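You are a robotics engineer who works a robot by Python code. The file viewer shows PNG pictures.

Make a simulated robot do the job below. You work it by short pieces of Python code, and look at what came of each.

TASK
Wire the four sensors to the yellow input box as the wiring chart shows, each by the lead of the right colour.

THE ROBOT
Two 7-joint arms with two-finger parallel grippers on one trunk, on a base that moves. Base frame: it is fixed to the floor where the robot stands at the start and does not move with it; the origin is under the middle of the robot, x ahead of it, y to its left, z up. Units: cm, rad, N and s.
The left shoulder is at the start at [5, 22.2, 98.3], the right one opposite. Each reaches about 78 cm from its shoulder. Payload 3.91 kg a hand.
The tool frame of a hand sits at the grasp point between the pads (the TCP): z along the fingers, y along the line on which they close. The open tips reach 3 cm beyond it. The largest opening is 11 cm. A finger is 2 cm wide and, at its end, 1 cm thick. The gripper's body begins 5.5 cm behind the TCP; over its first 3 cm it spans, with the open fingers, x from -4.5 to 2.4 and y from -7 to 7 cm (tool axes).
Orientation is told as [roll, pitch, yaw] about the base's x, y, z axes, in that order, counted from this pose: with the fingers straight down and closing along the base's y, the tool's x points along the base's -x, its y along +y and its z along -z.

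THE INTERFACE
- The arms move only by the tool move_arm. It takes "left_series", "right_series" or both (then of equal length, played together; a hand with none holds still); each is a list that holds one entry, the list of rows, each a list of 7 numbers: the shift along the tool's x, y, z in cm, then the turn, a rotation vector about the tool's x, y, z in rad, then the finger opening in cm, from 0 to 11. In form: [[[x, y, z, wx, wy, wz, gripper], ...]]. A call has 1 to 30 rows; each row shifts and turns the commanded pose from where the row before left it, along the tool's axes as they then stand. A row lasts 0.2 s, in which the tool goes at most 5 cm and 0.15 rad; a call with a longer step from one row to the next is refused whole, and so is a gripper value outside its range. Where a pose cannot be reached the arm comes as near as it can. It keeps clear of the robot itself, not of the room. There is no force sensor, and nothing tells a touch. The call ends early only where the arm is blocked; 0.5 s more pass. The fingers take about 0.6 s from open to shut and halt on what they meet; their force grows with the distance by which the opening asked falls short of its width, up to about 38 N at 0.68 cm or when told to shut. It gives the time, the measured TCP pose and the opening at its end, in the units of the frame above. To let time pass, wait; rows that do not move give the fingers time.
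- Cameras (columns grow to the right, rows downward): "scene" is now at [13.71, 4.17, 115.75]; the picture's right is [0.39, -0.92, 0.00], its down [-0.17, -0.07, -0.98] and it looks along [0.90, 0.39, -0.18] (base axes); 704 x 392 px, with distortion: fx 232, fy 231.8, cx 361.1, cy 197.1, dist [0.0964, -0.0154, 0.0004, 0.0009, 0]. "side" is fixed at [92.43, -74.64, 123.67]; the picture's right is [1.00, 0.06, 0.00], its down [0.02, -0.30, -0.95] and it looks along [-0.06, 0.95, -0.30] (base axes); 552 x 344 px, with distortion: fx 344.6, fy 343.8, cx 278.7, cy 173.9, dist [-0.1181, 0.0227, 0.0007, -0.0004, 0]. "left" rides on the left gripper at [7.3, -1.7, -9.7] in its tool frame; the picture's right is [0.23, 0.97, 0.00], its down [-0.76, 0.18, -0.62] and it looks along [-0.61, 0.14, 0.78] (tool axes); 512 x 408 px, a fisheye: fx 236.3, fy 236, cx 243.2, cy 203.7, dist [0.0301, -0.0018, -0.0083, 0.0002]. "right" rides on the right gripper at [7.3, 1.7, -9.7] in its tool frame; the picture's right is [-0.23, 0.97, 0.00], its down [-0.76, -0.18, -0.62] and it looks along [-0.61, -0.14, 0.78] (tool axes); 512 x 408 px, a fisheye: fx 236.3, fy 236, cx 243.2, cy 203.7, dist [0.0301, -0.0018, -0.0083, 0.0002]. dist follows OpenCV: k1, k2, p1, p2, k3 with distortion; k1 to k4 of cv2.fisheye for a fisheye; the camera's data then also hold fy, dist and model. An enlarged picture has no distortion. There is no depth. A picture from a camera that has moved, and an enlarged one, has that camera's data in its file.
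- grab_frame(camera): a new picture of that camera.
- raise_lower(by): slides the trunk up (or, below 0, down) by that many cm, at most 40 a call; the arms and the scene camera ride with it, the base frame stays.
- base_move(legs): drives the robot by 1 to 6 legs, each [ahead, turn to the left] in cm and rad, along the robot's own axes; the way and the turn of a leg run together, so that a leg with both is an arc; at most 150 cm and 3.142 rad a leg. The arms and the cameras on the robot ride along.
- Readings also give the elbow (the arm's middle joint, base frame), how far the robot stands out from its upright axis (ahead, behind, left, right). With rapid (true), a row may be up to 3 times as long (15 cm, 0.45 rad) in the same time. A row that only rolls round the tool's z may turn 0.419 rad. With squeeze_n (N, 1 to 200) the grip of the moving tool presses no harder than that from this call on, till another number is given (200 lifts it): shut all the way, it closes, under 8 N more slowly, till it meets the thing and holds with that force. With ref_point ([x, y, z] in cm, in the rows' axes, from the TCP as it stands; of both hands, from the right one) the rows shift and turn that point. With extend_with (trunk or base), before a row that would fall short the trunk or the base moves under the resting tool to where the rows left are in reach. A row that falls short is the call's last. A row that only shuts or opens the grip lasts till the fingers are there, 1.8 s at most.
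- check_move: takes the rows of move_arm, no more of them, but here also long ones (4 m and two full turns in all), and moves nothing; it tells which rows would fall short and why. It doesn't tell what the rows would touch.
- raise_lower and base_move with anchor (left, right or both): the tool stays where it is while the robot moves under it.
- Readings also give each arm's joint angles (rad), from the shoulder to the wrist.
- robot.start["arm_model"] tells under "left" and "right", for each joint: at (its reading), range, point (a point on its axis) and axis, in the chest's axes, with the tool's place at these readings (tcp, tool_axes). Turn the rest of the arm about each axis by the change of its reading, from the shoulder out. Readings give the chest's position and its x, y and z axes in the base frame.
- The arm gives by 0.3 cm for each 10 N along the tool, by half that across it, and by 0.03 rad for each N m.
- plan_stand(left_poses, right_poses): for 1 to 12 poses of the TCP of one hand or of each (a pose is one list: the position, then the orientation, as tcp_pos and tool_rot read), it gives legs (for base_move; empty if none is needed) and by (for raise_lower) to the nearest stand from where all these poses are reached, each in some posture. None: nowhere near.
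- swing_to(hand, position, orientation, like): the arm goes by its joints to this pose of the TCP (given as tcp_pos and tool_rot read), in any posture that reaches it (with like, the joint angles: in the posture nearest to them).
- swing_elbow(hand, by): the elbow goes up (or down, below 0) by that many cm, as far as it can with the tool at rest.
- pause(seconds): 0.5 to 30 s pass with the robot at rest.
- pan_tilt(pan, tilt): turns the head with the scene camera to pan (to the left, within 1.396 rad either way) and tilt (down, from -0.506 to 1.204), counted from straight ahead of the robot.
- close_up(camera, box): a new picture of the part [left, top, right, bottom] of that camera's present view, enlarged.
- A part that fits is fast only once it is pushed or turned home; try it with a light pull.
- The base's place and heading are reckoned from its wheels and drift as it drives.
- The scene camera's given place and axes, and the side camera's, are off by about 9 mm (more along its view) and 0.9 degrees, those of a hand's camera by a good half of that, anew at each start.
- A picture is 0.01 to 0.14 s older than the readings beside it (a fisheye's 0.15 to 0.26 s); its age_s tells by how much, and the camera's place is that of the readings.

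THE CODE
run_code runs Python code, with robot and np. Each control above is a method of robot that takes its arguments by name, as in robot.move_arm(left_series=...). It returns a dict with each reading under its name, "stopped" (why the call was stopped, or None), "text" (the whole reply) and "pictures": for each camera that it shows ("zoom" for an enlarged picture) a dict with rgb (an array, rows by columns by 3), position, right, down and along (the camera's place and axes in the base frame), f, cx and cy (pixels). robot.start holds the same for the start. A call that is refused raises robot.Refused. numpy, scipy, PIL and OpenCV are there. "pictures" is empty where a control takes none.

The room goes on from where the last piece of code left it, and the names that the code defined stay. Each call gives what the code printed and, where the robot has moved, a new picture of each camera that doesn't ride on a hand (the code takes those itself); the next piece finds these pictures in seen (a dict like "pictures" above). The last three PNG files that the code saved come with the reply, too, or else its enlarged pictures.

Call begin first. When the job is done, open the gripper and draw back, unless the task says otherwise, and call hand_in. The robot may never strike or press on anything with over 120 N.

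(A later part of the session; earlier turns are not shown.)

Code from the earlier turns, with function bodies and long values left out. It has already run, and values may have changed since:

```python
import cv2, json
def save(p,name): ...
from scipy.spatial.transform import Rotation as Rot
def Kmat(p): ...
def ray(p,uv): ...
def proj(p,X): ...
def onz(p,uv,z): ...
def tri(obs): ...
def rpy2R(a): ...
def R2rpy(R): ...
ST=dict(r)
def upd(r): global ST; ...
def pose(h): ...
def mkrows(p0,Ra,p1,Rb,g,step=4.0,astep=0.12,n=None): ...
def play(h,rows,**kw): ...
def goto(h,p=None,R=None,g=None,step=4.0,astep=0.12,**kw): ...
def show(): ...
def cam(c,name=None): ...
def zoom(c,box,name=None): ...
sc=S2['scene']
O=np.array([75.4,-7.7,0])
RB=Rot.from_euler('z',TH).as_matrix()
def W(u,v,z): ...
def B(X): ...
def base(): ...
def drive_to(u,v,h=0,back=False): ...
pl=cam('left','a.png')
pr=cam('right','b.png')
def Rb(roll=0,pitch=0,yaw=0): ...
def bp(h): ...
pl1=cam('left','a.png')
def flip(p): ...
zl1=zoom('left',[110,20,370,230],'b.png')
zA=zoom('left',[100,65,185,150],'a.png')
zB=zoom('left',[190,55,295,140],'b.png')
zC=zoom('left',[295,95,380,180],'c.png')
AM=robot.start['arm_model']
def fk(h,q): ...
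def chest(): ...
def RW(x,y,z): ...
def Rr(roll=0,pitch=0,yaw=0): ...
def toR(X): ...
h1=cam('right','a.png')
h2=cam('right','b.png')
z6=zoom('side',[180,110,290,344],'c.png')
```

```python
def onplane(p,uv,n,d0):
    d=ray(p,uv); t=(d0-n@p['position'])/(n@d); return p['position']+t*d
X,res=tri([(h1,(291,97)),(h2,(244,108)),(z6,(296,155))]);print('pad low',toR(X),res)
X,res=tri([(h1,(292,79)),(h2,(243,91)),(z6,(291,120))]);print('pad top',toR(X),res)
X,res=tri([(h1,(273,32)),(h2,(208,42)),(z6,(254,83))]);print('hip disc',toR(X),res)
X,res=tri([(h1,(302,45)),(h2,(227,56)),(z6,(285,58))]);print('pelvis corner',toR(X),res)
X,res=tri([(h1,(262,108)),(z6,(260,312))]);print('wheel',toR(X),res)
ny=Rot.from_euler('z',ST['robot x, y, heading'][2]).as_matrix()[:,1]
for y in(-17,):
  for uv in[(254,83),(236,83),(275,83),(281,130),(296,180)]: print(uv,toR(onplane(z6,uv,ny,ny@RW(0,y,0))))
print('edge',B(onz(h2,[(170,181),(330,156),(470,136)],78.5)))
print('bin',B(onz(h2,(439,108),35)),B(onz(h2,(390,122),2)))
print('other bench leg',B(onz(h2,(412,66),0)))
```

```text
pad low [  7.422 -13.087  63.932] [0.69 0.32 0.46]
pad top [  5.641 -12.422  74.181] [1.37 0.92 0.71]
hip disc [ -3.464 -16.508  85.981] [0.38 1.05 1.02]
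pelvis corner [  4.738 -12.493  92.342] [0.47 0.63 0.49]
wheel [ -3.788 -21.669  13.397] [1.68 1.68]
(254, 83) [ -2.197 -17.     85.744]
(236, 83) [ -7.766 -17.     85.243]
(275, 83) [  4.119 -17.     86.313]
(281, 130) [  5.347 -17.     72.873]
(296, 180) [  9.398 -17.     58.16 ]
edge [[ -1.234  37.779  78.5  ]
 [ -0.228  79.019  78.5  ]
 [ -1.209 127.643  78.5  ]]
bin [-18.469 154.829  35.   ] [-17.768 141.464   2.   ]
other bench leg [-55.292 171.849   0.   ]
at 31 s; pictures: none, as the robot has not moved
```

```python
import time
from scipy.optimize import least_squares
LIM={h:np.array(AM[h]['range']) for h in AM}
Z0={h:fk(h,np.zeros(7)) for h in AM}
def rod(a,t):
    K=np.array([[0,-a[2],a[1]],[a[2],0,-a[0]],[-a[1],a[0],0]]); return np.eye(3)+np.sin(t)*K+(1-np.cos(t))*K@K
def fk2(h,q):
    p0,Rt,P,A=Z0[h]; R=np.eye(3);t=np.zeros(3);pts=np.zeros((7,3));axs=np.zeros((7,3))
    for i in range(7):
        pts[i]=R@P[i]+t; axs[i]=R@A[i]
        Ri=rod(A[i],q[i]); t=R@(P[i]-Ri@P[i])+t; R=R@Ri
    return R@p0+t,R@Rt,pts,axs
def ik_all(h,p,R,n=36):
    # analytic, chest frame; returns list of q
    A=np.round(Z0[h][3]); S=Z0[h][2][1]; w=p-19*R[:,2]; d=np.linalg.norm(w-S)
    L1=np.hypot(29.76,2);L2=np.hypot(28.81,2)
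    if d>L1+L2-0.05 or d<20: return []
    q4=np.pi-np.arccos((L1**2+L2**2-d*d)/(2*L1*L2))+np.arctan2(2,29.76)+np.arctan2(2,28.81)
    q4b=q4
    # sign check by fk
    best=None
    for c in (q4,q4-2*(np.arctan2(2,29.76)+np.arctan2(2,28.81))):
        w0=fk2(h,[0,0,0,c,0,0,0])[2][5]-S
        e=abs(np.linalg.norm(w0)-d)
        if best is None or e<best[0]: best=(e,c,w0)
    _,q4,w0=best
    a=w0/np.linalg.norm(w0); b=(w-S)/d; ax=np.cross(a,b); s=np.linalg.norm(ax)
    Rm=rod(ax/s,np.arctan2(s,a@b)); out=[]
    for ph in np.linspace(0,2*np.pi,n,endpoint=False):
        Rs=rod(b,ph)@Rm
        e=Rot.from_matrix(Rs).as_euler('YXZ')
        Rw=(Rs@rod(A[3],q4)).T@R@Z0[h][1].T
        f=Rot.from_matrix(Rw).as_euler('ZYZ')
        for e_ in (e,np.array([e[0]+np.pi,np.pi-e[1],e[2]+np.pi])):
            for f_ in (f,np.array([f[0]+np.pi,-f[1],f[2]+np.pi])):
                q=np.array([e_[0]*A[0][1],e_[1]*A[1][0],e_[2]*A[2][2],q4,f_[0]*A[4][2],f_[1]*A[5][1],f_[2]*A[6][2]])
                q=(q+np.pi)%(2*np.pi)-np.pi
                if np.all(q>=LIM[h][:,0])&np.all(q<=LIM[h][:,1]): out.append(q)
    return out
import warnings; warnings.filterwarnings('ignore')
for h in AM:
    p,R,_,_=fk2(h,ST[h+'_joint angles']); qs=ik_all(h,p,R); print(len(qs),max(np.linalg.norm(fk2(h,q)[0]-p) for q in qs),min(np.abs(q-ST[h+'_joint angles']).max() for q in qs))
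def segd(P,a,b):
    ab=b-a; t=np.clip(((P-a)@ab)/(ab@ab),0,1); return np.linalg.norm(P-a-t[:,None]*ab,axis=1)
TRI=np.array([[4.0,78.5],[19.9,105.3],[24.5,78.5]])
CH=[(16.8,60.0),(79.2,122.6)]
def chartd(P):
    Q=P[:,[0,2]]
    d=np.min([segd(Q,TRI[i],TRI[(i+1)%3]) for i in range(3)],0)
    cr=lambda a,b:(b[0]-a[0])*(Q[:,1]-a[1])-(b[1]-a[1])*(Q[:,0]-a[0])
    ins=(cr(TRI[0],TRI[1])<0)&(cr(TRI[1],TRI[2])<0)&(cr(TRI[2],TRI[0])<0)
    d=np.where(ins,0,d)
    dv=np.min([np.maximum(0,np.maximum(a-P[:,1],P[:,1]-b)) for a,b in CH],0)
    return np.hypot(d,dv)
def clear_arm(pts):
    S,E,Wr,F=pts[1],pts[3],pts[5],pts[6]
    t=np.linspace(0,1,20)[:,None]
    return min(chartd(S+t*(E-S)).min()-6,chartd(E+t*(Wr-E)).min()-4.5,chartd(Wr+t*(F-Wr)*2).min()-4.5)
def arm_world(h,q,st):
    u,v,hd,zc=st; Rc=rod([0,0,1],hd); return fk2(h,q)[2]@Rc.T+[u,v,zc]
def evalpose(h,p,R,st,n=36):
    u,v,hd,zc=st; Rc=rod([0,0,1],hd)
    res=[]
    for q in ik_all(h,(np.array(p)-[u,v,zc])@Rc,Rc.T@R,n):
        m=min((q-LIM[h][:,0]).min(),(LIM[h][:,1]-q).min())
        res.append((clear_arm(arm_world(h,q,st)),m,q))
    return res
def toolR(z,x):
    z=np.array(z,float);z/=np.linalg.norm(z);x=np.array(x,float);x=x-z*(x@z);x/=np.linalg.norm(x);return np.stack([x,np.cross(z,x),z],1)
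def insR(az,al):
    # az: heading (bench frame) in which the fingers point; camera on top
    d=np.array([np.cos(az),np.sin(az),0]); return toolR(d*np.sin(al)+[0,0,-np.cos(al)],[0,0,1])
def pickR(az,al):
    d=np.array([np.cos(az),np.sin(az),0]); return toolR(d*np.cos(al)+[0,0,-np.sin(al)],-d)
AL=np.radians(50)
SOCK={'bar':(35.2,71,85),'cage':(35.1,80.8,85),'X4':(34.7,88.7,82.5),'X3':(34.6,93,82.5),'X2':(34.5,97.4,82.5),'X1':(34.5,101.8,82.5),'lev':(34.7,109.7,85),'prox':(34.6,119.5,85)}
def best(res,mm=0.12):
    r=[x for x in res if x[1]>mm]; return max(x[0] for x in r) if r else -99
t0=time.time()
for h,st in [('right',(-13,85,0,120)),('right',(-13,95,0,115)),('right',(-13,95,0,123)),('left',(-13,50,0,120)),('left',(-13,70,0,120)),('left',(-13,90,0,120)),('left',(-19,70,-0.6,120)),('right',(-19,95,0.6,120))]:
  for az in (np.pi/2,-np.pi/2,1.0):
    R=insR(az,AL)
    print(h,st,round(az,1),[round(best(evalpose(h,np.array(s)+[0,0,2.2]-2.5*R[:,2],R,st,24)),1) for s in SOCK.values()])
print(time.time()-t0)
```

```text
20 0.021824608906005065 2.628178575554898
13 0.02301161420437061 0.0657311850243556
right (-13, 85, 0, 120) 1.6 [np.float64(2.9), np.float64(3.2), np.float64(4.2), np.float64(4.4), np.float64(6.3), np.float64(4.4), np.float64(1.4), -99]
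right (-13, 85, 0, 120) -1.6 [np.float64(4.8), -99, -99, -99, -99, -99, -99, -99]
right (-13, 85, 0, 120) 1.0 [np.float64(-1.5), np.float64(3.1), np.float64(1.6), np.float64(0.1), np.float64(-0.1), np.float64(-0.3), np.float64(-0.4), -99]
right (-13, 95, 0, 115) 1.6 [np.float64(5.8), np.float64(1.9), np.float64(2.2), np.float64(5.5), np.float64(5.8), np.float64(4.3), np.float64(4.8), np.float64(2.4)]
right (-13, 95, 0, 115) -1.6 [np.float64(4.7), np.float64(4.2), -99, -99, -99, -99, -99, -99]
right (-13, 95, 0, 115) 1.0 [np.float64(0.8), np.float64(2.9), np.float64(1.5), np.float64(-0.1), np.float64(-0.5), np.float64(-0.6), np.float64(0.3), np.float64(-0.4)]
right (-13, 95, 0, 123) 1.6 [np.float64(5.9), np.float64(3.3), np.float64(4.2), np.float64(7.2), np.float64(5.6), np.float64(4.2), np.float64(5.2), np.float64(1.3)]
right (-13, 95, 0, 123) -1.6 [np.float64(5.1), np.float64(4.4), -99, -99, -99, -99, -99, -99]
right (-13, 95, 0, 123) 1.0 [np.float64(0.8), np.float64(3.7), np.float64(1.6), np.float64(0.1), np.float64(-0.4), np.float64(-0.5), np.float64(0.4), np.float64(-1.0)]
left (-13, 50, 0, 120) 1.6 [np.float64(6.0), np.float64(6.4), np.float64(3.8), np.float64(2.3), np.float64(1.3), np.float64(4.3), np.float64(5.1), np.float64(2.2)]
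left (-13, 50, 0, 120) -1.6 [np.float64(5.0), np.float64(4.3), np.float64(-1.7), -99, -99, -99, -99, -99]
left (-13, 50, 0, 120) 1.0 [np.float64(0.8), np.float64(3.6), np.float64(0.8), np.float64(-2.2), np.float64(-4.5), np.float64(-0.5), np.float64(0.4), np.float64(-0.4)]
left (-13, 70, 0, 120) 1.6 [-99, np.float64(3.6), np.float64(3.9), np.float64(3.2), np.float64(3.5), np.float64(3.6), np.float64(3.0), np.float64(4.8)]
left (-13, 70, 0, 120) -1.6 [np.float64(5.0), np.float64(3.0), np.float64(3.4), np.float64(3.1), np.float64(3.5), np.float64(2.4), np.float64(0.6), -99]
left (-13, 70, 0, 120) 1.0 [np.float64(0.4), np.float64(2.2), np.float64(-0.3), np.float64(-0.5), np.float64(-0.7), np.float64(-2.3), np.float64(-1.7), np.float64(-3.6)]
left (-13, 90, 0, 120) 1.6 [-99, -99, -99, -99, -99, np.float64(2.0), np.float64(5.3), np.float64(4.8)]
left (-13, 90, 0, 120) -1.6 [np.float64(4.4), np.float64(4.8), np.float64(3.6), np.float64(3.6), np.float64(1.5), np.float64(1.7), np.float64(5.0), np.float64(9.0)]
left (-13, 90, 0, 120) 1.0 [-99, -99, -99, np.float64(-2.1), np.float64(-0.7), np.float64(-0.3), np.float64(0.2), np.float64(-0.2)]
left (-19, 70, -0.6, 120) 1.6 [np.float64(7.7), np.float64(8.0), np.float64(7.1), np.float64(6.1), np.float64(5.1), np.float64(5.3), np.float64(7.8), np.float64(8.1)]
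left (-19, 70, -0.6, 120) -1.6 [np.float64(6.6), np.float64(8.1), np.float64(6.7), np.float64(6.9), np.float64(6.1), np.float64(4.1), np.float64(1.0), -99]
left (-19, 70, -0.6, 120) 1.0 [np.float64(1.1), np.float64(3.8), np.float64(0.5), np.float64(0.1), np.float64(-2.1), np.float64(-1.4), np.float64(0.6), np.float64(0.5)]
right (-19, 95, 0.6, 120) 1.6 [np.float64(8.2), np.float64(9.0), np.float64(5.7), np.float64(5.4), np.float64(6.8), np.float64(6.0), np.float64(7.8), np.float64(7.4)]
right (-19, 95, 0.6, 120) -1.6 [np.float64(6.7), np.float64(8.0), np.float64(5.5), np.float64(5.9), np.float64(4.2), np.float64(0.8), -99, -99]
right (-19, 95, 0.6, 120) 1.0 [np.float64(1.1), np.float64(4.3), np.float64(1.6), np.float64(-0.1), np.float64(-0.0), np.float64(-0.0), np.float64(0.6), np.float64(0.5)]
5.101904630661011
at 31 s; pictures: none, as the robot has not moved
```

```python
PL={'gN':((42.9,72.8),-1),'gF':((41.9,121.1),1),'oN':((47.8,68.8),-1),'oF':((47.2,117.1),1),'pN':((51.4,57.9),-1),'pF':((50.7,105.9),1),'bF':((56.3,62.6),1),'bN':((55.5,16.3),-1)}
def f1(x): return float(round(x,1))
print(list(PL))
for h,u,hd in [('left',-13,0),('left',-19,-0.6),('left',-21.5,-1.0),('left',-22,-1.57),('right',-13,0),('right',-19,0.6),('right',-21.5,1.0),('right',-22,1.57)]:
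  for al in (AL,np.pi/2):
    out=[]
    for k,((pu,pv),s) in PL.items():
        bb=(-99,)
        for sv in (68,80,92,104):
          for zc in (105,114,123):
            sgn=1 if h=='left' else -1
            v=sv-(5*np.sin(hd)+sgn*22.2*np.cos(hd))
            R=pickR(s*np.pi/2,al); R=rod([0,1,0],-0.08)@R
            c=best(evalpose(h,np.array([pu,pv,79.35])-2.3*R[:,2],R,(u,v,hd,zc),12))
            if c>bb[0]: bb=(f1(c),sv,zc)
        out.append(bb)
    print(h,hd,round(al,1),out)
```

```text
['gN', 'gF', 'oN', 'oF', 'pN', 'pF', 'bF', 'bN']
left 0 0.9 [(3.5, 68, 105), (1.0, 104, 123), (3.2, 68, 105), (-3.2, 104, 114), (-99,), (-6.0, 92, 105), (-99,), (-99,)]
left 0 1.6 [(4.5, 68, 123), (5.4, 104, 123), (5.6, 68, 123), (0.8, 104, 114), (-99,), (-2.9, 104, 114), (-99,), (-99,)]
left -0.6 0.9 [(7.6, 92, 123), (5.0, 104, 123), (4.7, 68, 123), (3.4, 104, 123), (3.4, 80, 114), (1.2, 92, 123), (-99,), (-99,)]
left -0.6 1.6 [(11.8, 68, 114), (9.5, 104, 114), (8.9, 80, 123), (6.7, 104, 123), (7.3, 68, 123), (5.6, 104, 123), (3.4, 68, 105), (-99,)]
left -1.0 0.9 [(8.0, 80, 123), (7.9, 104, 123), (6.5, 80, 123), (6.7, 92, 123), (6.0, 68, 123), (4.9, 92, 123), (-99,), (-99,)]
left -1.0 1.6 [(13.1, 68, 123), (11.3, 104, 123), (10.2, 68, 114), (10.4, 104, 123), (10.2, 68, 123), (8.8, 104, 123), (5.7, 68, 114), (-99,)]
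left -1.57 0.9 [(9.8, 68, 123), (9.1, 92, 123), (8.9, 68, 123), (7.6, 92, 123), (8.9, 68, 123), (6.7, 92, 123), (-99,), (-99,)]
left -1.57 1.6 [(15.1, 68, 123), (9.8, 104, 114), (13.8, 68, 123), (8.2, 104, 114), (10.9, 68, 123), (9.0, 92, 123), (6.2, 68, 114), (-99,)]
right 0 0.9 [(3.5, 68, 105), (0.9, 104, 123), (3.2, 68, 105), (-3.2, 104, 114), (-99,), (-6.0, 92, 105), (-99,), (-99,)]
right 0 1.6 [(8.0, 80, 123), (5.4, 104, 123), (4.6, 80, 114), (-1.2, 104, 105), (-99,), (-2.9, 104, 114), (-99,), (-99,)]
right 0.6 0.9 [(7.8, 80, 123), (6.0, 92, 123), (5.6, 80, 123), (4.2, 92, 123), (3.5, 80, 114), (1.2, 92, 123), (-99,), (-99,)]
right 0.6 1.6 [(10.5, 80, 114), (9.1, 104, 123), (7.6, 68, 123), (8.2, 104, 123), (6.6, 68, 123), (5.9, 104, 123), (3.2, 68, 105), (-99,)]
right 1.0 0.9 [(8.1, 92, 123), (7.2, 104, 123), (7.4, 68, 123), (6.6, 104, 123), (5.6, 68, 123), (4.9, 92, 123), (-99,), (-99,)]
right 1.0 1.6 [(13.9, 80, 123), (8.4, 92, 123), (11.8, 80, 123), (7.7, 104, 123), (8.5, 68, 123), (8.4, 104, 123), (5.6, 68, 114), (-99,)]
right 1.57 0.9 [(9.8, 68, 123), (8.7, 92, 123), (8.9, 68, 123), (7.7, 92, 123), (8.4, 68, 123), (6.7, 92, 123), (-99,), (-99,)]
right 1.57 1.6 [(14.5, 68, 123), (11.1, 104, 123), (14.9, 68, 123), (10.8, 104, 123), (10.9, 68, 123), (9.1, 92, 123), (6.2, 68, 114), (-99,)]
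at 31 s; pictures: none, as the robot has not moved
```

```python
print(list(PL),list(SOCK))
h='left'
for hd,u in [(-1.1,-23.5),(-1.57,-22.5)]:
 for sv in (70,80,90,100):
  for zc in (116,123):
    v=sv-(5*np.sin(hd)+22.2*np.cos(hd)); st=(u,v,hd,zc); out=[]
    for k,((pu,pv),s) in PL.items():
        R=pickR(s*np.pi/2,AL); R=rod([0,1,0],-0.05)@R
        out.append(f1(best(evalpose(h,np.array([pu,pv,79.35])-2.3*R[:,2],R,st,24),0.2)))
    o2=[[f1(best(evalpose(h,np.array(s)+[0,0,2.2]-2.5*insR(az,AL)[:,2],insR(az,AL),st,24),0.2)) for s in SOCK.values()] for az in (np.pi/2,-np.pi/2)]
    print(hd,sv,zc,out[:7],o2)
```

```text
['gN', 'gF', 'oN', 'oF', 'pN', 'pF', 'bF', 'bN'] ['bar', 'cage', 'X4', 'X3', 'X2', 'X1', 'lev', 'prox']
-1.1 70 116 [7.1, -99.0, 3.8, -99.0, 3.5, -99.0, -99.0] [[8.6, 10.1, 7.7, 7.6, 7.6, 7.6, 8.0, 6.7], [8.5, 7.9, 4.5, -4.0, -99.0, -99.0, -99.0, -99.0]]
-1.1 70 123 [8.1, -99.0, 5.4, -99.0, -99.0, -99.0, -99.0] [[8.4, 10.1, 7.7, 7.6, 7.5, 7.5, 8.2, -3.9], [8.7, 8.1, 4.2, -99.0, -99.0, -99.0, -99.0, -99.0]]
-1.1 80 116 [7.8, 4.1, 3.8, 1.6, 3.7, 1.8, -99.0] [[2.2, 10.1, 7.7, 7.6, 7.5, 7.5, 8.2, 8.0], [8.6, 8.5, 7.1, 6.4, 5.3, -2.6, -99.0, -99.0]]
-1.1 80 123 [7.9, 3.5, 6.7, -99.0, -99.0, -99.0, -99.0] [[8.5, 8.1, 6.7, 6.5, 7.4, 7.5, 8.2, 8.1], [8.7, 8.6, 6.9, -4.5, 4.8, 1.6, -99.0, -99.0]]
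-1.1 90 116 [3.7, 7.3, 2.5, 5.0, -99.0, 2.3, -99.0] [[-0.6, 1.1, 5.2, 7.6, 7.5, 7.5, 8.2, 8.1], [8.5, 8.5, 7.7, 7.6, 7.3, 6.6, 5.7, -99.0]]
-1.1 90 123 [7.2, 7.9, 5.8, 5.7, -99.0, 2.9, -99.0] [[6.8, 8.5, 7.7, 6.8, 6.7, 6.5, 8.2, 8.1], [8.7, 8.6, 7.6, 7.4, 6.9, 6.4, 5.5, -99.0]]
-1.1 100 116 [2.4, 8.1, 2.1, 1.9, -99.0, 1.4, -99.0] [[-99.0, 5.0, 2.6, 4.8, 1.0, 1.2, 8.2, 8.1], [8.6, 8.5, 7.7, 7.6, 7.5, 7.5, 7.8, 5.9]]
-1.1 100 123 [7.3, 7.7, 1.8, 6.2, -99.0, -99.0, -99.0] [[-99.0, 5.9, 6.6, 7.2, 7.5, 6.8, 7.3, 8.1], [7.8, 8.6, 7.7, 7.6, 7.6, 7.4, 8.0, 5.9]]
-1.57 70 116 [8.0, -99.0, -0.2, -99.0, 7.4, -1.7, -99.0] [[8.9, 10.1, 7.7, 7.6, 7.6, 7.5, 8.2, 3.9], [8.7, -4.5, -99.0, -99.0, -99.0, -99.0, -99.0, -99.0]]
-1.57 70 123 [9.3, -99.0, 7.9, -99.0, 7.9, -99.0, -99.0] [[8.9, 10.1, 7.7, 7.6, 7.5, -0.2, 8.2, 7.2], [8.7, 8.3, 5.1, 1.5, -99.0, -99.0, -99.0, -99.0]]
-1.57 80 116 [8.1, 2.7, 6.4, 1.5, 3.2, 3.0, -99.0] [[8.4, 10.1, 7.7, 7.6, 7.6, 7.6, 8.2, 5.2], [8.7, 8.6, -4.5, -99.0, -99.0, -99.0, -99.0, -99.0]]
-1.57 80 123 [1.4, 4.4, 8.3, -99.0, 3.3, 2.5, -99.0] [[8.9, 10.1, 7.7, 7.6, 7.5, 7.5, 8.2, 8.1], [8.7, 8.6, 7.7, 7.0, 5.8, 3.1, -99.0, -99.0]]
-1.57 90 116 [8.2, 4.7, 6.2, 3.8, 0.2, 4.8, -99.0] [[1.1, 10.1, 7.7, 7.6, 7.5, 7.5, 8.2, 8.1], [8.7, 8.6, 7.7, 7.3, -4.5, -4.5, -99.0, -99.0]]
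-1.57 90 123 [10.6, 8.1, 7.9, 7.0, -99.0, 5.6, -99.0] [[7.0, 9.4, 7.7, 7.6, 7.5, 7.5, 8.2, 8.1], [8.7, 8.6, -4.5, -4.5, 7.5, 7.3, 6.3, -99.0]]
-1.57 100 116 [7.5, 8.4, 2.0, 6.6, -99.0, 3.7, -99.0] [[-99.0, 5.8, 3.4, 7.6, 7.5, 7.5, 8.2, 8.1], [8.7, 8.6, 7.7, 7.6, 7.5, 7.5, -3.0, -99.0]]
-1.57 100 123 [8.5, -3.8, 4.9, 8.7, -99.0, 4.7, -99.0] [[-99.0, 7.0, 7.4, 7.6, 7.5, 7.5, 8.2, 8.1], [8.7, 8.6, 7.7, 7.6, 7.5, -4.5, 8.2, 6.4]]
at 31 s; pictures: none, as the robot has not moved
```

```python
st=(-23.5,84.4,-1.1,121)
def lst(name,p,R,st=st,h='left',cm=3):
    res=[x for x in evalpose(h,p,R,st,24) if x[0]>cm and x[1]>0.1]
    print(name)
    for c,m,q in res: print('   ',f1(c),round(m,2),np.round(q,2),np.round(arm_world(h,q,st)[3]))
R=pickR(-np.pi/2,AL); lst('gN',np.array([42.9,72.8,79.35])-2.3*R[:,2],R)
R=pickR(np.pi/2,AL); lst('gF',np.array([41.9,121,79.35])-2.3*R[:,2],R)
R=insR(np.pi/2,AL); lst('X4+',np.array([34.7,88.7,84.7])-2.3*R[:,2],R)
R=insR(-np.pi/2,AL); lst('X3-',np.array([34.7,93,84.7])-2.3*R[:,2],R)
lst('hover',[38,90,105],toolR([0,0,-1],[-1,0,0]))
lst('hover2',[38,90,105],toolR([0,0,-1],[0,1,0]))
lst('hover3',[38,90,105],toolR([0,0,-1],[0,-1,0]))
```

```text
gN
    3.8 0.21 [ 0.22  1.37 -0.9   1.16  2.65 -0.58 -1.57] [ 26. 101. 114.]
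    3.8 1.13 [ 0.22  1.37 -0.9   1.16 -0.49  0.58  1.57] [ 26. 101. 114.]
    6.3 0.69 [ 0.99  1.4  -1.87  1.16 -0.05  0.54  1.31] [ 27.  98. 117.]
    4.3 0.17 [ 1.37  0.53  2.39  1.16 -1.14 -1.33 -2.46] [ 24.  76. 115.]
    4.3 0.17 [1.37 0.53 2.39 1.16 2.01 1.33 0.68] [ 24.  76. 115.]
gF
X4+
    5.8 0.22 [ 1.11  1.27 -1.76  1.47  1.3  -1.78 -0.18] [ 28.  94. 116.]
    7.7 0.18 [ 1.56  1.18 -2.39  1.47  1.5  -1.61 -0.15] [ 28.  91. 119.]
    5.8 0.21 [1.54 0.08 2.36 1.47 0.26 0.82 2.07] [ 15.  65. 119.]
    3.7 0.31 [ 1.41 -0.03  2.17  1.47 -2.55 -0.89 -1.29] [ 13.  64. 115.]
    3.7 0.37 [ 1.41 -0.03  2.17  1.47  0.59  0.89  1.85] [ 13.  64. 115.]
    3.5 0.24 [ 1.09 -0.16  1.74  1.47 -2.02 -1.16 -1.56] [  8.  65. 107.]
    3.5 0.24 [ 1.09 -0.16  1.74  1.47  1.12  1.16  1.58] [  8.  65. 107.]
    4.5 0.23 [ 0.91 -0.17  1.51  1.47 -1.81 -1.33 -1.62] [  7.  68. 103.]
    4.5 0.23 [ 0.91 -0.17  1.51  1.47  1.33  1.33  1.52] [  7.  68. 103.]
    3.1 0.26 [ 0.74 -0.14  1.29  1.47 -1.61 -1.5  -1.65] [ 6. 71. 99.]
    3.1 0.26 [ 0.74 -0.14  1.29  1.47  1.53  1.5   1.49] [ 6. 71. 99.]
X3-
    3.4 0.16 [ 1.39  2.01 -2.4   1.43  0.1   0.85 -2.32] [ 18. 113. 122.]
    5.1 0.15 [ 1.07  1.89 -2.3   1.43 -2.71 -0.89  0.6 ] [ 21. 110. 124.]
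    5.1 0.26 [ 1.07  1.89 -2.3   1.43  0.43  0.89 -2.54] [ 21. 110. 124.]
    6.4 0.46 [ 0.54  1.8  -1.99  1.43 -2.41 -0.99  0.42] [ 23. 106. 125.]
    6.4 0.28 [ 0.54  1.8  -1.99  1.43  0.73  0.99 -2.72] [ 23. 106. 125.]
    7.2 0.1 [ 2.86  1.37  1.75  1.43 -2.15 -1.12  0.29] [ 26. 102. 125.]
    7.2 0.1 [ 2.86  1.37  1.75  1.43  0.99  1.12 -2.85] [ 26. 102. 125.]
    7.2 0.72 [-0.28  1.77 -1.39  1.43 -2.15 -1.12  0.29] [ 26. 102. 125.]
    7.2 0.15 [-0.28  1.77 -1.39  1.43  0.99  1.12 -2.85] [ 26. 102. 125.]
    7.7 0.36 [ 2.2   1.3   2.2   1.43 -1.92 -1.28  0.21] [ 27.  98. 124.]
    7.7 0.21 [-0.95  1.84 -0.94  1.43 -1.92 -1.28  0.21] [ 27.  98. 124.]
    7.7 0.19 [ 1.8   1.18  2.38  1.43 -1.72 -1.45  0.16] [ 28.  94. 122.]
    7.6 0.15 [ 1.54  1.06  2.42  1.43 -1.52 -1.62  0.15] [ 28.  90. 119.]
    5.5 0.17 [ 1.33  0.93  2.39  1.43 -1.32 -1.79  0.18] [ 28.  87. 116.]
hover
    8.5 0.29 [ 1.7   1.98 -1.55  1.8   1.55 -1.72  0.92] [ 19. 112. 120.]
    8.5 0.29 [ 1.7   1.98 -1.55  1.8  -1.59  1.72 -2.22] [ 19. 112. 120.]
    13.9 0.49 [ 1.21  2.01 -1.27  1.8   1.71 -1.51  0.91] [ 19. 112. 125.]
    13.9 0.49 [ 1.21  2.01 -1.27  1.8  -1.43  1.51 -2.23] [ 19. 112. 125.]
    15.2 0.48 [ 0.8   2.09 -1.07  1.8   1.88 -1.31  0.86] [ 18. 110. 131.]
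    15.2 0.48 [ 0.8   2.09 -1.07  1.8  -1.26  1.31 -2.28] [ 18. 110. 131.]
    15.2 0.37 [ 0.49  2.2  -0.97  1.8   2.07 -1.12  0.78] [ 18. 107. 136.]
    15.2 0.37 [ 0.49  2.2  -0.97  1.8  -1.07  1.12 -2.36] [ 18. 107. 136.]
    15.2 0.25 [ 0.22  2.31 -0.93  1.8   2.3  -0.95  0.64] [ 18. 103. 140.]
    15.2 0.25 [ 0.22  2.31 -0.93  1.8  -0.84  0.95 -2.5 ] [ 18. 103. 140.]
    15.2 0.13 [-0.    2.43 -0.94  1.8   2.59 -0.81  0.43] [ 17.  98. 143.]
    15.2 0.13 [-0.    2.43 -0.94  1.8  -0.55  0.81 -2.71] [ 17.  98. 143.]
    15.2 0.27 [ 2.53  0.39  2.01  1.8  -2.59 -0.81 -0.43] [ 17.  82. 143.]
    15.2 0.29 [2.53 0.39 2.01 1.8  0.55 0.81 2.71] [ 17.  82. 143.]
    15.2 0.57 [ 2.34  0.32  1.91  1.8  -2.3  -0.95 -0.64] [ 18.  77. 140.]
    15.2 0.5 [2.34 0.32 1.91 1.8  0.84 0.95 2.5 ] [ 18.  77. 140.]
    15.2 0.66 [ 2.13  0.26  1.8   1.8  -2.07 -1.12 -0.78] [ 18.  73. 136.]
    15.2 0.64 [2.13 0.26 1.8  1.8  1.08 1.12 2.36] [ 18.  73. 136.]
    15.2 0.62 [ 1.93  0.22  1.68  1.8  -1.88 -1.31 -0.86] [ 18.  70. 131.]
    15.2 0.62 [1.93 0.22 1.68 1.8  1.27 1.31 2.28] [ 18.  70. 131.]
    14.5 0.49 [ 1.72  0.21  1.56  1.8  -1.71 -1.51 -0.91] [ 19.  69. 125.]
    14.5 0.49 [1.72 0.21 1.56 1.8  1.43 1.51 2.23] [ 19.  69. 125.]
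    10.7 0.29 [ 1.52  0.23  1.44  1.8  -1.55 -1.72 -0.92] [ 19.  69. 120.]
    10.7 0.29 [1.52 0.23 1.44 1.8  1.59 1.72 2.22] [ 19.  69. 120.]
hover2
    8.5 0.29 [ 1.7   1.98 -1.55  1.8   1.55 -1.72 -0.65] [ 19. 112. 120.]
    8.5 0.29 [ 1.7   1.98 -1.55  1.8  -1.59  1.72  2.49] [ 19. 112. 120.]
    13.9 0.49 [ 1.21  2.01 -1.27  1.8   1.71 -1.51 -0.66] [ 19. 112. 125.]
    13.9 0.49 [ 1.21  2.01 -1.27  1.8  -1.43  1.51  2.48] [ 19. 112. 125.]
    15.2 0.48 [ 0.8   2.09 -1.07  1.8   1.88 -1.31 -0.71] [ 18. 110. 131.]
    15.2 0.48 [ 0.8   2.09 -1.07  1.8  -1.26  1.31  2.43] [ 18. 110. 131.]
    15.2 0.37 [ 0.49  2.2  -0.97  1.8   2.07 -1.12 -0.79] [ 18. 107. 136.]
    15.2 0.37 [ 0.49  2.2  -0.97  1.8  -1.07  1.12  2.35] [ 18. 107. 136.]
    15.2 0.25 [ 0.22  2.31 -0.93  1.8   2.3  -0.95 -0.93] [ 18. 103. 140.]
    15.2 0.25 [ 0.22  2.31 -0.93  1.8  -0.84  0.95  2.21] [ 18. 103. 140.]
    15.2 0.13 [-0.    2.43 -0.94  1.8   2.59 -0.81 -1.14] [ 17.  98. 143.]
    15.2 0.13 [-0.    2.43 -0.94  1.8  -0.55  0.81  2.  ] [ 17.  98. 143.]
    15.2 0.24 [2.73 0.49 2.09 1.8  0.2  0.74 1.42] [ 17.  87. 144.]
    15.2 0.27 [ 2.53  0.39  2.01  1.8  -2.59 -0.81 -2.  ] [ 17.  82. 143.]
    15.2 0.43 [2.53 0.39 2.01 1.8  0.55 0.81 1.14] [ 17.  82. 143.]
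    15.2 0.57 [ 2.34  0.32  1.91  1.8  -2.3  -0.95 -2.21] [ 18.  77. 140.]
    15.2 0.63 [2.34 0.32 1.91 1.8  0.84 0.95 0.93] [ 18.  77. 140.]
    15.2 0.65 [ 2.13  0.26  1.8   1.8  -2.07 -1.12 -2.35] [ 18.  73. 136.]
    15.2 0.66 [2.13 0.26 1.8  1.8  1.08 1.12 0.79] [ 18.  73. 136.]
    15.2 0.57 [ 1.93  0.22  1.68  1.8  -1.88 -1.31 -2.43] [ 18.  70. 131.]
    15.2 0.62 [1.93 0.22 1.68 1.8  1.27 1.31 0.71] [ 18.  70. 131.]
    14.5 0.49 [ 1.72  0.21  1.56  1.8  -1.71 -1.51 -2.48] [ 19.  69. 125.]
    14.5 0.49 [1.72 0.21 1.56 1.8  1.43 1.51 0.66] [ 19.  69. 125.]
    10.7 0.29 [ 1.52  0.23  1.44  1.8  -1.55 -1.72 -2.49] [ 19.  69. 120.]
    10.7 0.29 [1.52 0.23 1.44 1.8  1.59 1.72 0.65] [ 19.  69. 120.]
hover3
    8.5 0.29 [ 1.7   1.98 -1.55  1.8   1.55 -1.72  2.49] [ 19. 112. 120.]
    8.5 0.29 [ 1.7   1.98 -1.55  1.8  -1.59  1.72 -0.65] [ 19. 112. 120.]
    13.9 0.49 [ 1.21  2.01 -1.27  1.8   1.71 -1.51  2.48] [ 19. 112. 125.]
    13.9 0.49 [ 1.21  2.01 -1.27  1.8  -1.43  1.51 -0.66] [ 19. 112. 125.]
    15.2 0.48 [ 0.8   2.09 -1.07  1.8   1.88 -1.31  2.43] [ 18. 110. 131.]
    15.2 0.48 [ 0.8   2.09 -1.07  1.8  -1.26  1.31 -0.71] [ 18. 110. 131.]
    15.2 0.37 [ 0.49  2.2  -0.97  1.8   2.07 -1.12  2.35] [ 18. 107. 136.]
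    15.2 0.37 [ 0.49  2.2  -0.97  1.8  -1.07  1.12 -0.79] [ 18. 107. 136.]
    15.2 0.25 [ 0.22  2.31 -0.93  1.8   2.3  -0.95  2.21] [ 18. 103. 140.]
    15.2 0.25 [ 0.22  2.31 -0.93  1.8  -0.84  0.95 -0.93] [ 18. 103. 140.]
    15.2 0.13 [-0.    2.43 -0.94  1.8   2.59 -0.81  2.  ] [ 17.  98. 143.]
    15.2 0.13 [-0.    2.43 -0.94  1.8  -0.55  0.81 -1.14] [ 17.  98. 143.]
    15.2 0.24 [ 2.73  0.49  2.09  1.8   0.2   0.74 -1.73] [ 17.  87. 144.]
    15.2 0.27 [ 2.53  0.39  2.01  1.8  -2.59 -0.81  1.14] [ 17.  82. 143.]
    15.2 0.43 [ 2.53  0.39  2.01  1.8   0.55  0.81 -2.  ] [ 17.  82. 143.]
    15.2 0.57 [ 2.34  0.32  1.91  1.8  -2.3  -0.95  0.93] [ 18.  77. 140.]
    15.2 0.63 [ 2.34  0.32  1.91  1.8   0.84  0.95 -2.21] [ 18.  77. 140.]
    15.2 0.66 [ 2.13  0.26  1.8   1.8  -2.07 -1.12  0.79] [ 18.  73. 136.]
    15.2 0.65 [ 2.13  0.26  1.8   1.8   1.08  1.12 -2.35] [ 18.  73. 136.]
    15.2 0.62 [ 1.93  0.22  1.68  1.8  -1.88 -1.31  0.71] [ 18.  70. 131.]
    15.2 0.57 [ 1.93  0.22  1.68  1.8   1.26  1.31 -2.43] [ 18.  70. 131.]
    14.5 0.49 [ 1.72  0.21  1.56  1.8  -1.71 -1.51  0.66] [ 19.  69. 125.]
    14.5 0.49 [ 1.72  0.21  1.56  1.8   1.43  1.51 -2.48] [ 19.  69. 125.]
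    10.7 0.29 [ 1.52  0.23  1.44  1.8  -1.55 -1.72  0.65] [ 19.  69. 120.]
    10.7 0.29 [ 1.52  0.23  1.44  1.8   1.59  1.72 -2.49] [ 19.  69. 120.]
at 31 s; pictures: none, as the robot has not moved
```

```python
def score(res):
    r=[min((c-2)/10,m) for c,m,q in res if q[2]<0.2 and q[1]>0.7]
    return round(float(max(r)),2) if r else -9
for hd,u in [(-0.8,-22),(-1.1,-23.5),(-1.35,-23),(-1.57,-22)]:
 for sv in (75,88,100):
    zc=122
    v=sv-(5*np.sin(hd)+22.2*np.cos(hd)); st=(u,v,hd,zc); out=[]
    for k,((pu,pv),s) in list(PL.items())[:6]:
        R=pickR(s*np.pi/2,AL); R=rod([0,1,0],-0.05)@R
        out.append(score(evalpose(h,np.array([pu,pv,79.35])-2.3*R[:,2],R,st,60)))
    o2=[[score(evalpose(h,np.array(s)+[0,0,2.2]-2.5*insR(az,AL)[:,2],insR(az,AL),st,60)) for s in SOCK.values()] for az in (np.pi/2,-np.pi/2)]
    print(hd,sv,out,o2)
```

```text
-0.8 75 [0.38, -9, 0.21, -9, -9, -9] [[0.27, 0.31, 0.31, 0.28, 0.17, 0.3, 0.48, 0.4], [0.47, 0.43, 0.17, 0.1, -0.32, -9, -9, -9]]
-0.8 88 [0.35, 0.28, 0.22, 0.08, -9, -9] [[-9, 0.28, 0.35, 0.33, 0.33, 0.3, 0.38, 0.47], [0.33, 0.48, 0.34, 0.35, 0.29, 0.19, 0.11, -9]]
-0.8 100 [0.32, 0.38, -9, 0.28, -9, -9] [[-9, -9, -9, 0.31, 0.3, 0.33, 0.29, 0.28], [0.46, 0.33, 0.19, 0.3, 0.34, 0.36, 0.44, 0.1]]
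-1.1 75 [0.61, -9, 0.4, -9, 0.13, -9] [[0.31, 0.29, 0.49, 0.55, 0.55, 0.55, 0.62, 0.55], [0.65, 0.63, -0.14, 0.28, -0.06, -9, -9, -9]]
-1.1 88 [0.51, 0.54, 0.35, 0.31, -9, 0.14] [[0.26, 0.27, 0.33, 0.39, 0.39, 0.48, 0.62, 0.61], [0.6, 0.66, 0.55, 0.51, 0.47, -0.15, 0.24, -9]]
-1.1 100 [0.4, 0.56, 0.08, 0.44, -9, 0.04] [[-9, 0.06, 0.32, 0.31, 0.35, 0.35, 0.42, 0.61], [0.57, 0.57, 0.57, 0.56, 0.55, 0.53, 0.58, 0.3]]
-1.35 75 [0.34, -9, 0.58, -9, 0.36, -9] [[0.27, 0.64, 0.57, 0.56, 0.55, 0.55, 0.62, 0.09], [0.67, 0.54, 0.33, 0.24, 0.08, -9, -9, -9]]
-1.35 88 [0.07, 0.63, 0.49, 0.47, -9, 0.36] [[0.25, 0.3, 0.37, 0.51, 0.55, 0.55, 0.62, 0.61], [0.67, 0.66, 0.57, 0.56, 0.04, 0.33, 0.13, -9]]
-1.35 100 [0.51, 0.86, 0.28, 0.61, -9, 0.29] [[-9, 0.27, 0.33, 0.35, 0.33, 0.39, 0.62, 0.61], [0.67, 0.66, 0.57, 0.56, 0.55, 0.55, 0.34, 0.18]]
-1.57 75 [0.09, -0.17, 0.63, -9, 0.48, -9] [[0.51, 0.75, 0.57, 0.56, 0.55, 0.55, 0.43, 0.47], [0.64, 0.04, 0.19, 0.16, 0.04, -9, -9, -9]]
-1.57 88 [0.86, 0.5, 0.61, 0.41, -9, 0.43] [[0.28, 0.26, 0.57, 0.56, 0.55, 0.55, 0.62, 0.61], [0.67, 0.66, 0.5, 0.4, 0.29, 0.19, 0.07, -9]]
-1.57 100 [0.63, 0.68, 0.35, 0.32, -9, 0.37] [[-9, 0.25, 0.33, 0.38, 0.39, 0.55, 0.62, 0.61], [0.67, 0.66, 0.57, 0.56, 0.55, 0.48, 0.21, 0.09]]
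at 31 s; pictures: none, as the robot has not moved
```

```python
goto('left',RW(36,25,128),Rr(0,0,0))
goto('right',RW(33,-22,126),Rr(0,0,0))
print(ST['left_joint angles'],ST['stands out'])
drive_to(-23,90,-np.pi/2,back=True)
upd(robot.pan_tilt(pan=1.39,tilt=0.85))
show()
pl2=cam('left','a.png')
```

```text
[-0.632, 2.208, 1.201, 1.822, 2.192, -1.834, 0.871] [40.8, 29.3, 52.0, 51.6]
base [-22.373  89.677  -1.598]
t 43.6
left_tcp_pos [90.79, 43.0, 128.01]
left_tool_rot [0.001, 0.002, -1.856]
left_grip_width 10.99
left_joint angles [-0.63, 2.21, 1.199, 1.822, 2.194, -1.834, 0.871]
left_elbow [115.34, 55.41, 138.65]
right_tcp_pos [46.66, 59.01, 126.07]
right_tool_rot [-0.001, 0.001, -1.855]
right_grip_width 10.99
right_joint angles [2.58, 0.909, -2.004, 1.983, -0.883, 1.714, -2.155]
right_elbow [29.81, 81.69, 139.43]
robot x, y, heading [77.11, 84.71, -1.861]
stands out [40.7, 29.3, 52.0, 51.5]
chest position [77.0, 84.6, 123.38]
at 44 s; pictures: scene, side, a.png
```

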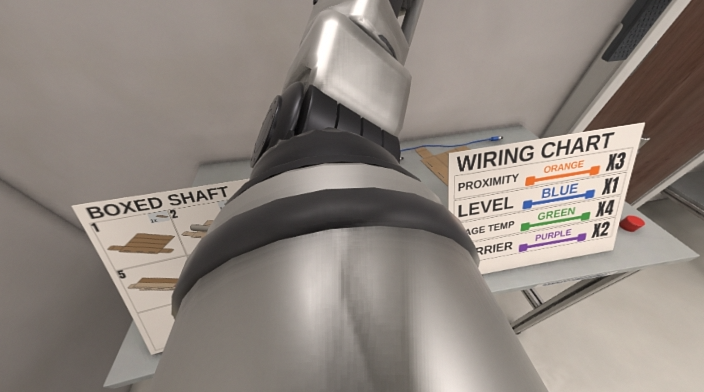

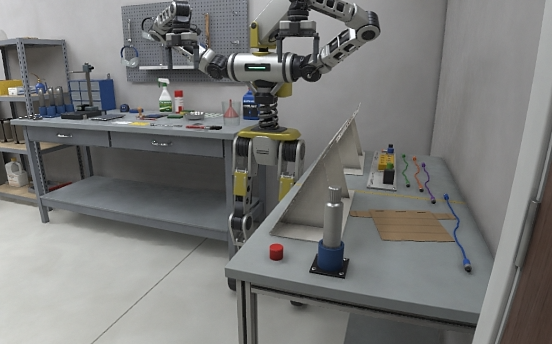

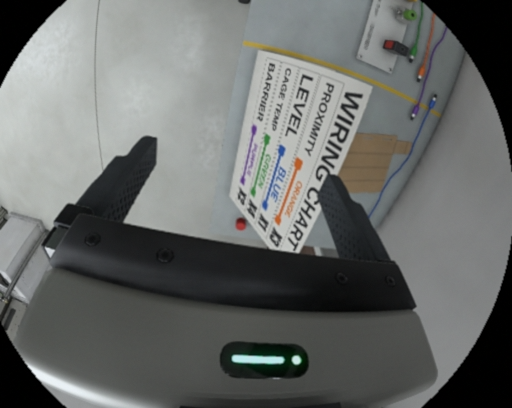

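```python
print('edge',B(onz(pl2,[(244,44),(233,120),(222,200)],78.5)))
print('wirTL',B(onz(pl2,(372,89),105)))
def stance():
    c=B(ST['chest position']); b=base(); return (b[0],b[1],b[2],c[2])
def qnow(h='left'): return np.array(ST[h+'_joint angles'])
def clr(h='left'): return clear_arm(arm_world(h,qnow(h),stance()))
def BP(h='left'):
    p,R=pose(h); return B(p),RB.T@R
def bgo(p=None,R=None,g=None,h='left',**kw):
    return goto(h,None if p is None else W(*p),None if R is None else RB@R,g,**kw)
def stat(h='left'):
    p,R=BP(h); print('p',p,'z',R[:,2],'x',R[:,0],'q',qnow(h),'elbow',B(ST[h+'_elbow']).round(0),'clr',f1(clr(h)),'g',ST[h+'_grip_width'],'chest',ST['chest position'][2])
stat()
lst('hov',[36,80,118],toolR([0,0,-1],[0,1,0]),stance())
z7=zoom('side',[220,90,380,250],'a.png')
```

```text
edge [[ 0.551 60.163 78.5  ]
 [ 1.721 40.674 78.5  ]
 [ 3.009 14.298 78.5  ]]
wirTL [ 19.59   59.487 105.   ]
p [  1.68   52.958 128.01 ] z [ 0.001  0.002 -1.   ] x [0.022 1.    0.002] q [-0.63   2.21   1.199  1.822  2.194 -1.834  0.871] elbow [ 22.  71. 139.] clr 20.3 g 10.99 chest 123.38
hov
    18.4 0.11 [ 1.21  2.46 -1.1   1.83  1.9  -1.73 -0.51] [ 20. 104. 132.]
    18.4 0.11 [ 1.21  2.46 -1.1   1.83 -1.24  1.73  2.63] [ 20. 104. 132.]
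    21.1 0.13 [2.84 0.31 1.53 1.83 0.36 1.04 1.37] [ 11.  76. 150.]
    21.1 0.34 [ 2.63  0.33  1.44  1.83 -2.53 -1.14 -1.98] [ 11.  70. 147.]
    21.1 0.34 [2.63 0.33 1.44 1.83 0.62 1.14 1.16] [ 11.  70. 147.]
    21.1 0.55 [ 2.41  0.37  1.35  1.83 -2.31 -1.28 -2.15] [ 12.  66. 144.]
    21.1 0.55 [2.41 0.37 1.35 1.83 0.83 1.28 1.  ] [ 12.  66. 144.]
    21.1 0.56 [ 2.2   0.42  1.26  1.83 -2.13 -1.45 -2.27] [ 13.  63. 139.]
    21.1 0.56 [2.2  0.42 1.26 1.83 1.01 1.45 0.87] [ 13.  63. 139.]
    20.6 0.37 [ 1.99  0.49  1.19  1.83 -1.97 -1.64 -2.37] [ 15.  61. 134.]
    20.6 0.37 [1.99 0.49 1.19 1.83 1.17 1.64 0.77] [ 15.  61. 134.]
    17.8 0.17 [ 1.77  0.57  1.14  1.83 -1.82 -1.84 -2.44] [ 17.  60. 129.]
    17.8 0.17 [1.77 0.57 1.14 1.83 1.32 1.84 0.7 ] [ 17.  60. 129.]
at 44 s; pictures: a.png
```

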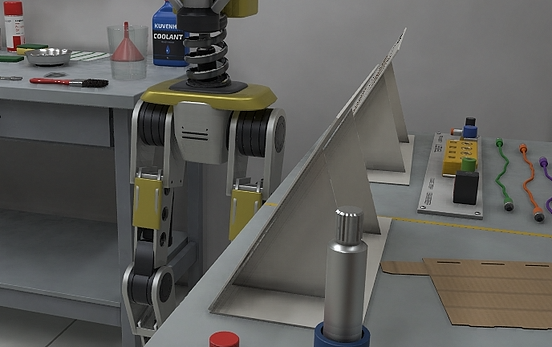

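```python
def simswing(q0,q1,h='left',n=12,pr=True):
    st=stance(); Rc=rod([0,0,1],st[2]); cs=[]
    for t in np.linspace(0,1,n):
        q=q0+(q1-q0)*t; pts=arm_world(h,q,st); p=Rc@fk2(h,q)[0]+[st[0],st[1],st[3]]
        c=min(clear_arm(pts),chartd(p[None])[0]-4); cs.append(c)
        if pr: print(round(t,2),'tcp',p.round(0),'elb',pts[3].round(0),'wr',pts[5].round(0),f1(c))
    return min(cs)
R=toolR([0,0,-1],[0,1,0]); p=[40,80,114]
res=[x for x in evalpose('left',p,R,stance(),48) if x[1]>0.2 and x[0]>8]
for c,m,q in res: print(f1(c),round(m,2),q.round(2),f1(simswing(qnow(),q,pr=False)))
```

```text
15.8 0.21 [ 1.36  2.35 -1.24  1.7   1.74 -1.73 -0.59] 15.8
15.8 0.21 [ 1.36  2.35 -1.24  1.7  -1.4   1.73  2.55] 15.8
21.1 0.3 [ 2.67  0.5   1.52  1.7  -2.56 -1.05 -1.92] 10.4
21.1 0.3 [2.67 0.5  1.52 1.7  0.58 1.05 1.23] 10.4
21.1 0.41 [ 2.56  0.5   1.48  1.7  -2.43 -1.11 -2.01] 10.2
21.1 0.41 [2.56 0.5  1.48 1.7  0.71 1.11 1.14] 10.2
21.1 0.52 [ 2.45  0.51  1.45  1.7  -2.31 -1.18 -2.09] 10.0
21.1 0.52 [2.45 0.51 1.45 1.7  0.83 1.18 1.06] 10.0
21.1 0.63 [ 2.34  0.53  1.41  1.7  -2.21 -1.26 -2.15] 9.9
21.1 0.63 [2.34 0.53 1.41 1.7  0.94 1.26 0.99] 9.9
21.0 0.67 [ 2.23  0.55  1.38  1.7  -2.11 -1.34 -2.21] 9.8
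21.0 0.67 [2.23 0.55 1.38 1.7  1.04 1.34 0.93] 9.8
20.6 0.58 [ 2.12  0.56  1.35  1.7  -2.01 -1.43 -2.26] 9.4
20.6 0.58 [2.12 0.56 1.35 1.7  1.13 1.43 0.88] 9.4
20.0 0.49 [ 2.    0.59  1.33  1.7  -1.92 -1.52 -2.3 ] 9.0
20.0 0.49 [2.   0.59 1.33 1.7  1.22 1.52 0.84] 9.0
19.2 0.39 [ 1.89  0.61  1.3   1.7  -1.84 -1.61 -2.33] 8.7
19.2 0.39 [1.89 0.61 1.3  1.7  1.3  1.61 0.81] 8.7
17.3 0.3 [ 1.78  0.64  1.28  1.7  -1.76 -1.71 -2.35] 8.4
17.3 0.3 [1.78 0.64 1.28 1.7  1.38 1.71 0.79] 8.4
at 44 s; pictures: none, as the robot has not moved
```

```python
def swing(p,R,q,h='left'):
    r=upd(robot.swing_to(hand=h,position=[float(x) for x in W(*p)],orientation=[float(x) for x in R2rpy(RB@R)],like=[float(x) for x in q]))
    return r
r=swing([40,80,114],R,[1.36,2.35,-1.24,1.7,1.74,-1.73,-0.59]); print(r['text']); stat()
bgo([40,80,108]); stat()
bgo([40,80,102]); stat()
pa=cam('left','a.png')
```

```text
t: 48.1
left_tcp_pos: [134.76, 59.03, 113.96]
left_tool_rot: [-0.003, -0.005, -1.836]
left_grip_width: 10.99
left_joint angles: [1.335, 2.361, -1.237, 1.695, 1.765, -1.712, -0.6]
left_elbow: [123.63, 85.43, 128.6]
right_tcp_pos: [46.66, 59.0, 126.08]
right_tool_rot: [-0.001, 0.001, -1.855]
right_grip_width: 10.99
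right_joint angles: [2.581, 0.908, -2.002, 1.979, -0.88, 1.716, -2.157]
right_elbow: [29.86, 81.63, 139.86]
trunk travel left (down, up): [-47.6, 0.7]
robot x, y, heading: [77.11, 84.71, -1.861]
stands out: [37.8, 29.3, 69.7, 51.5]
chest position: [76.96, 84.65, 123.26]
chest axes: [[-0.2851, -0.9585, -0.0001], [0.9585, -0.2851, 0.0], [0.0, -0.0001, 1.0]]
head pan, tilt: [1.391, 0.848]
p [ 39.971  79.868 113.96 ] z [-0.003 -0.005 -1.   ] x [ 0.002  1.    -0.005] q [ 1.335  2.361 -1.237  1.695  1.765 -1.712 -0.6  ] elbow [ 22. 102. 129.] clr 16.0 g 10.99 chest 123.26
p [ 39.95   80.214 107.87 ] z [-0.004 -0.002 -1.   ] x [ 0.     1.    -0.002] q [ 1.393  2.372 -1.438  1.745  1.702 -1.555 -0.593] elbow [ 22. 103. 127.] clr 15.1 g 10.99 chest 123.26
p [ 40.04   80.073 102.05 ] z [-0.004 -0.002 -1.   ] x [ 0.     1.    -0.002] q [ 1.454  2.347 -1.634  1.744  1.632 -1.412 -0.586] elbow [ 23. 103. 126.] clr 13.8 g 10.99 chest 123.31
at 50 s; pictures: scene, side, a.png
```

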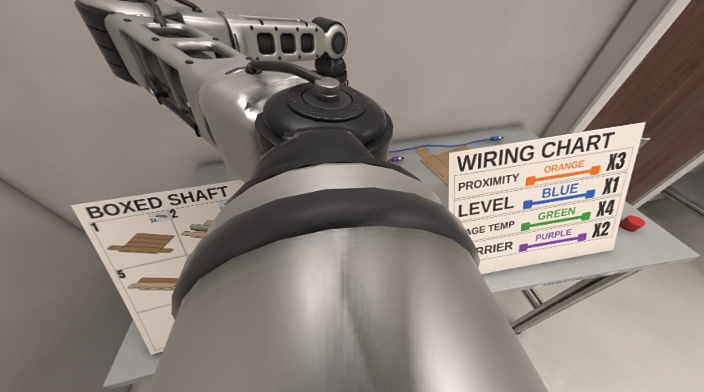

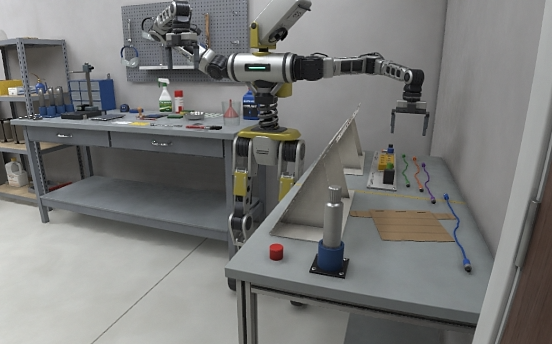

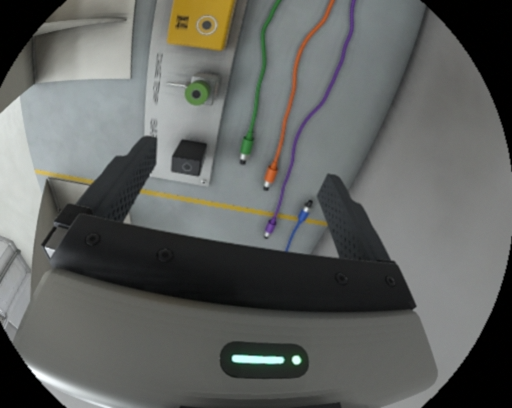

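```python
def shot(X,half=22,c='left',base_pic=None):
    p=base_pic or cam(c); uv=proj(p,X)
    H,Wd=p['rgb'].shape[:2]
    if not(half<uv[0]<Wd-half and half<uv[1]<H-half): return None
    return zoom(c,[uv[0]-half,uv[1]-half,uv[0]+half,uv[1]+half])
def rectify(p,Xb,size=2.5,res=0.02,ex=(1,0,0),ey=(0,1,0)):
    n=int(round(2*size/res))+1; g=np.linspace(-size,size,n); U,V=np.meshgrid(g,g)
    Pb=np.array(Xb)+U.reshape(-1,1)*np.array(ex)+V.reshape(-1,1)*np.array(ey)
    uv=proj(p,O+Pb@RB.T).reshape(n,n,2).astype(np.float32)
    return cv2.remap(p['rgb'],uv[...,0],uv[...,1],cv2.INTER_CUBIC),g
def tile(ims,cols=4,name='a.png',sz=250):
    ims=[cv2.resize(i,(sz,sz),interpolation=cv2.INTER_AREA) for i in ims]
    while len(ims)%cols: ims.append(np.zeros((sz,sz,3),np.uint8))
    save(np.vstack([np.hstack(ims[i:i+cols]) for i in range(0,len(ims),cols)]),name)
views=[]
def survey(keys=None,half=45):
    p=cam('left'); d={'pose':pose('left'),'full':p,'z':{}}
    for k in keys or SOCK:
        X=W(*SOCK[k]); dirn=(X-p['position']); dirn/=np.linalg.norm(dirn)
        if dirn@p['along']<0.6: continue
        z=shot(X,half,base_pic=p)
        if z is not None: d['z'][k]=z
    views.append(d); return d
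d=survey(); ims=[rectify(z,SOCK[k])[0] for k,z in d['z'].items()]; print(list(d['z']))
bgo([38,93,100]); stat(); d=survey(); ims+=[rectify(z,SOCK[k])[0] for k,z in d['z'].items()]; print(list(d['z']))
bgo([38,104,100]); stat(); d=survey(); ims+=[rectify(z,SOCK[k])[0] for k,z in d['z'].items()]; print(list(d['z']))
tile(ims,5); save(d['full'],'b.png')
```

```text
['bar', 'cage']
p [ 37.991  93.067 100.13 ] z [-0.002 -0.004 -1.   ] x [ 0.     1.    -0.004] q [ 0.927  2.564 -1.89   1.789  2.089 -0.852 -1.042] elbow [ 18. 103. 137.] clr 14.0 g 10.99 chest 123.45
['bar', 'cage', 'X4', 'X3', 'X2']
p [ 38.104 103.878  99.93 ] z [-0.001 -0.    -1.   ] x [-0.003  1.     0.   ] q [ 0.801  2.56  -2.183  1.604  2.559 -0.731 -1.63 ] elbow [ 18. 102. 139.] clr 14.1 g 10.99 chest 123.5
['bar', 'cage', 'X4', 'X3', 'X2', 'X1', 'lev']
at 52 s; pictures: scene, side, a.png, b.png
```

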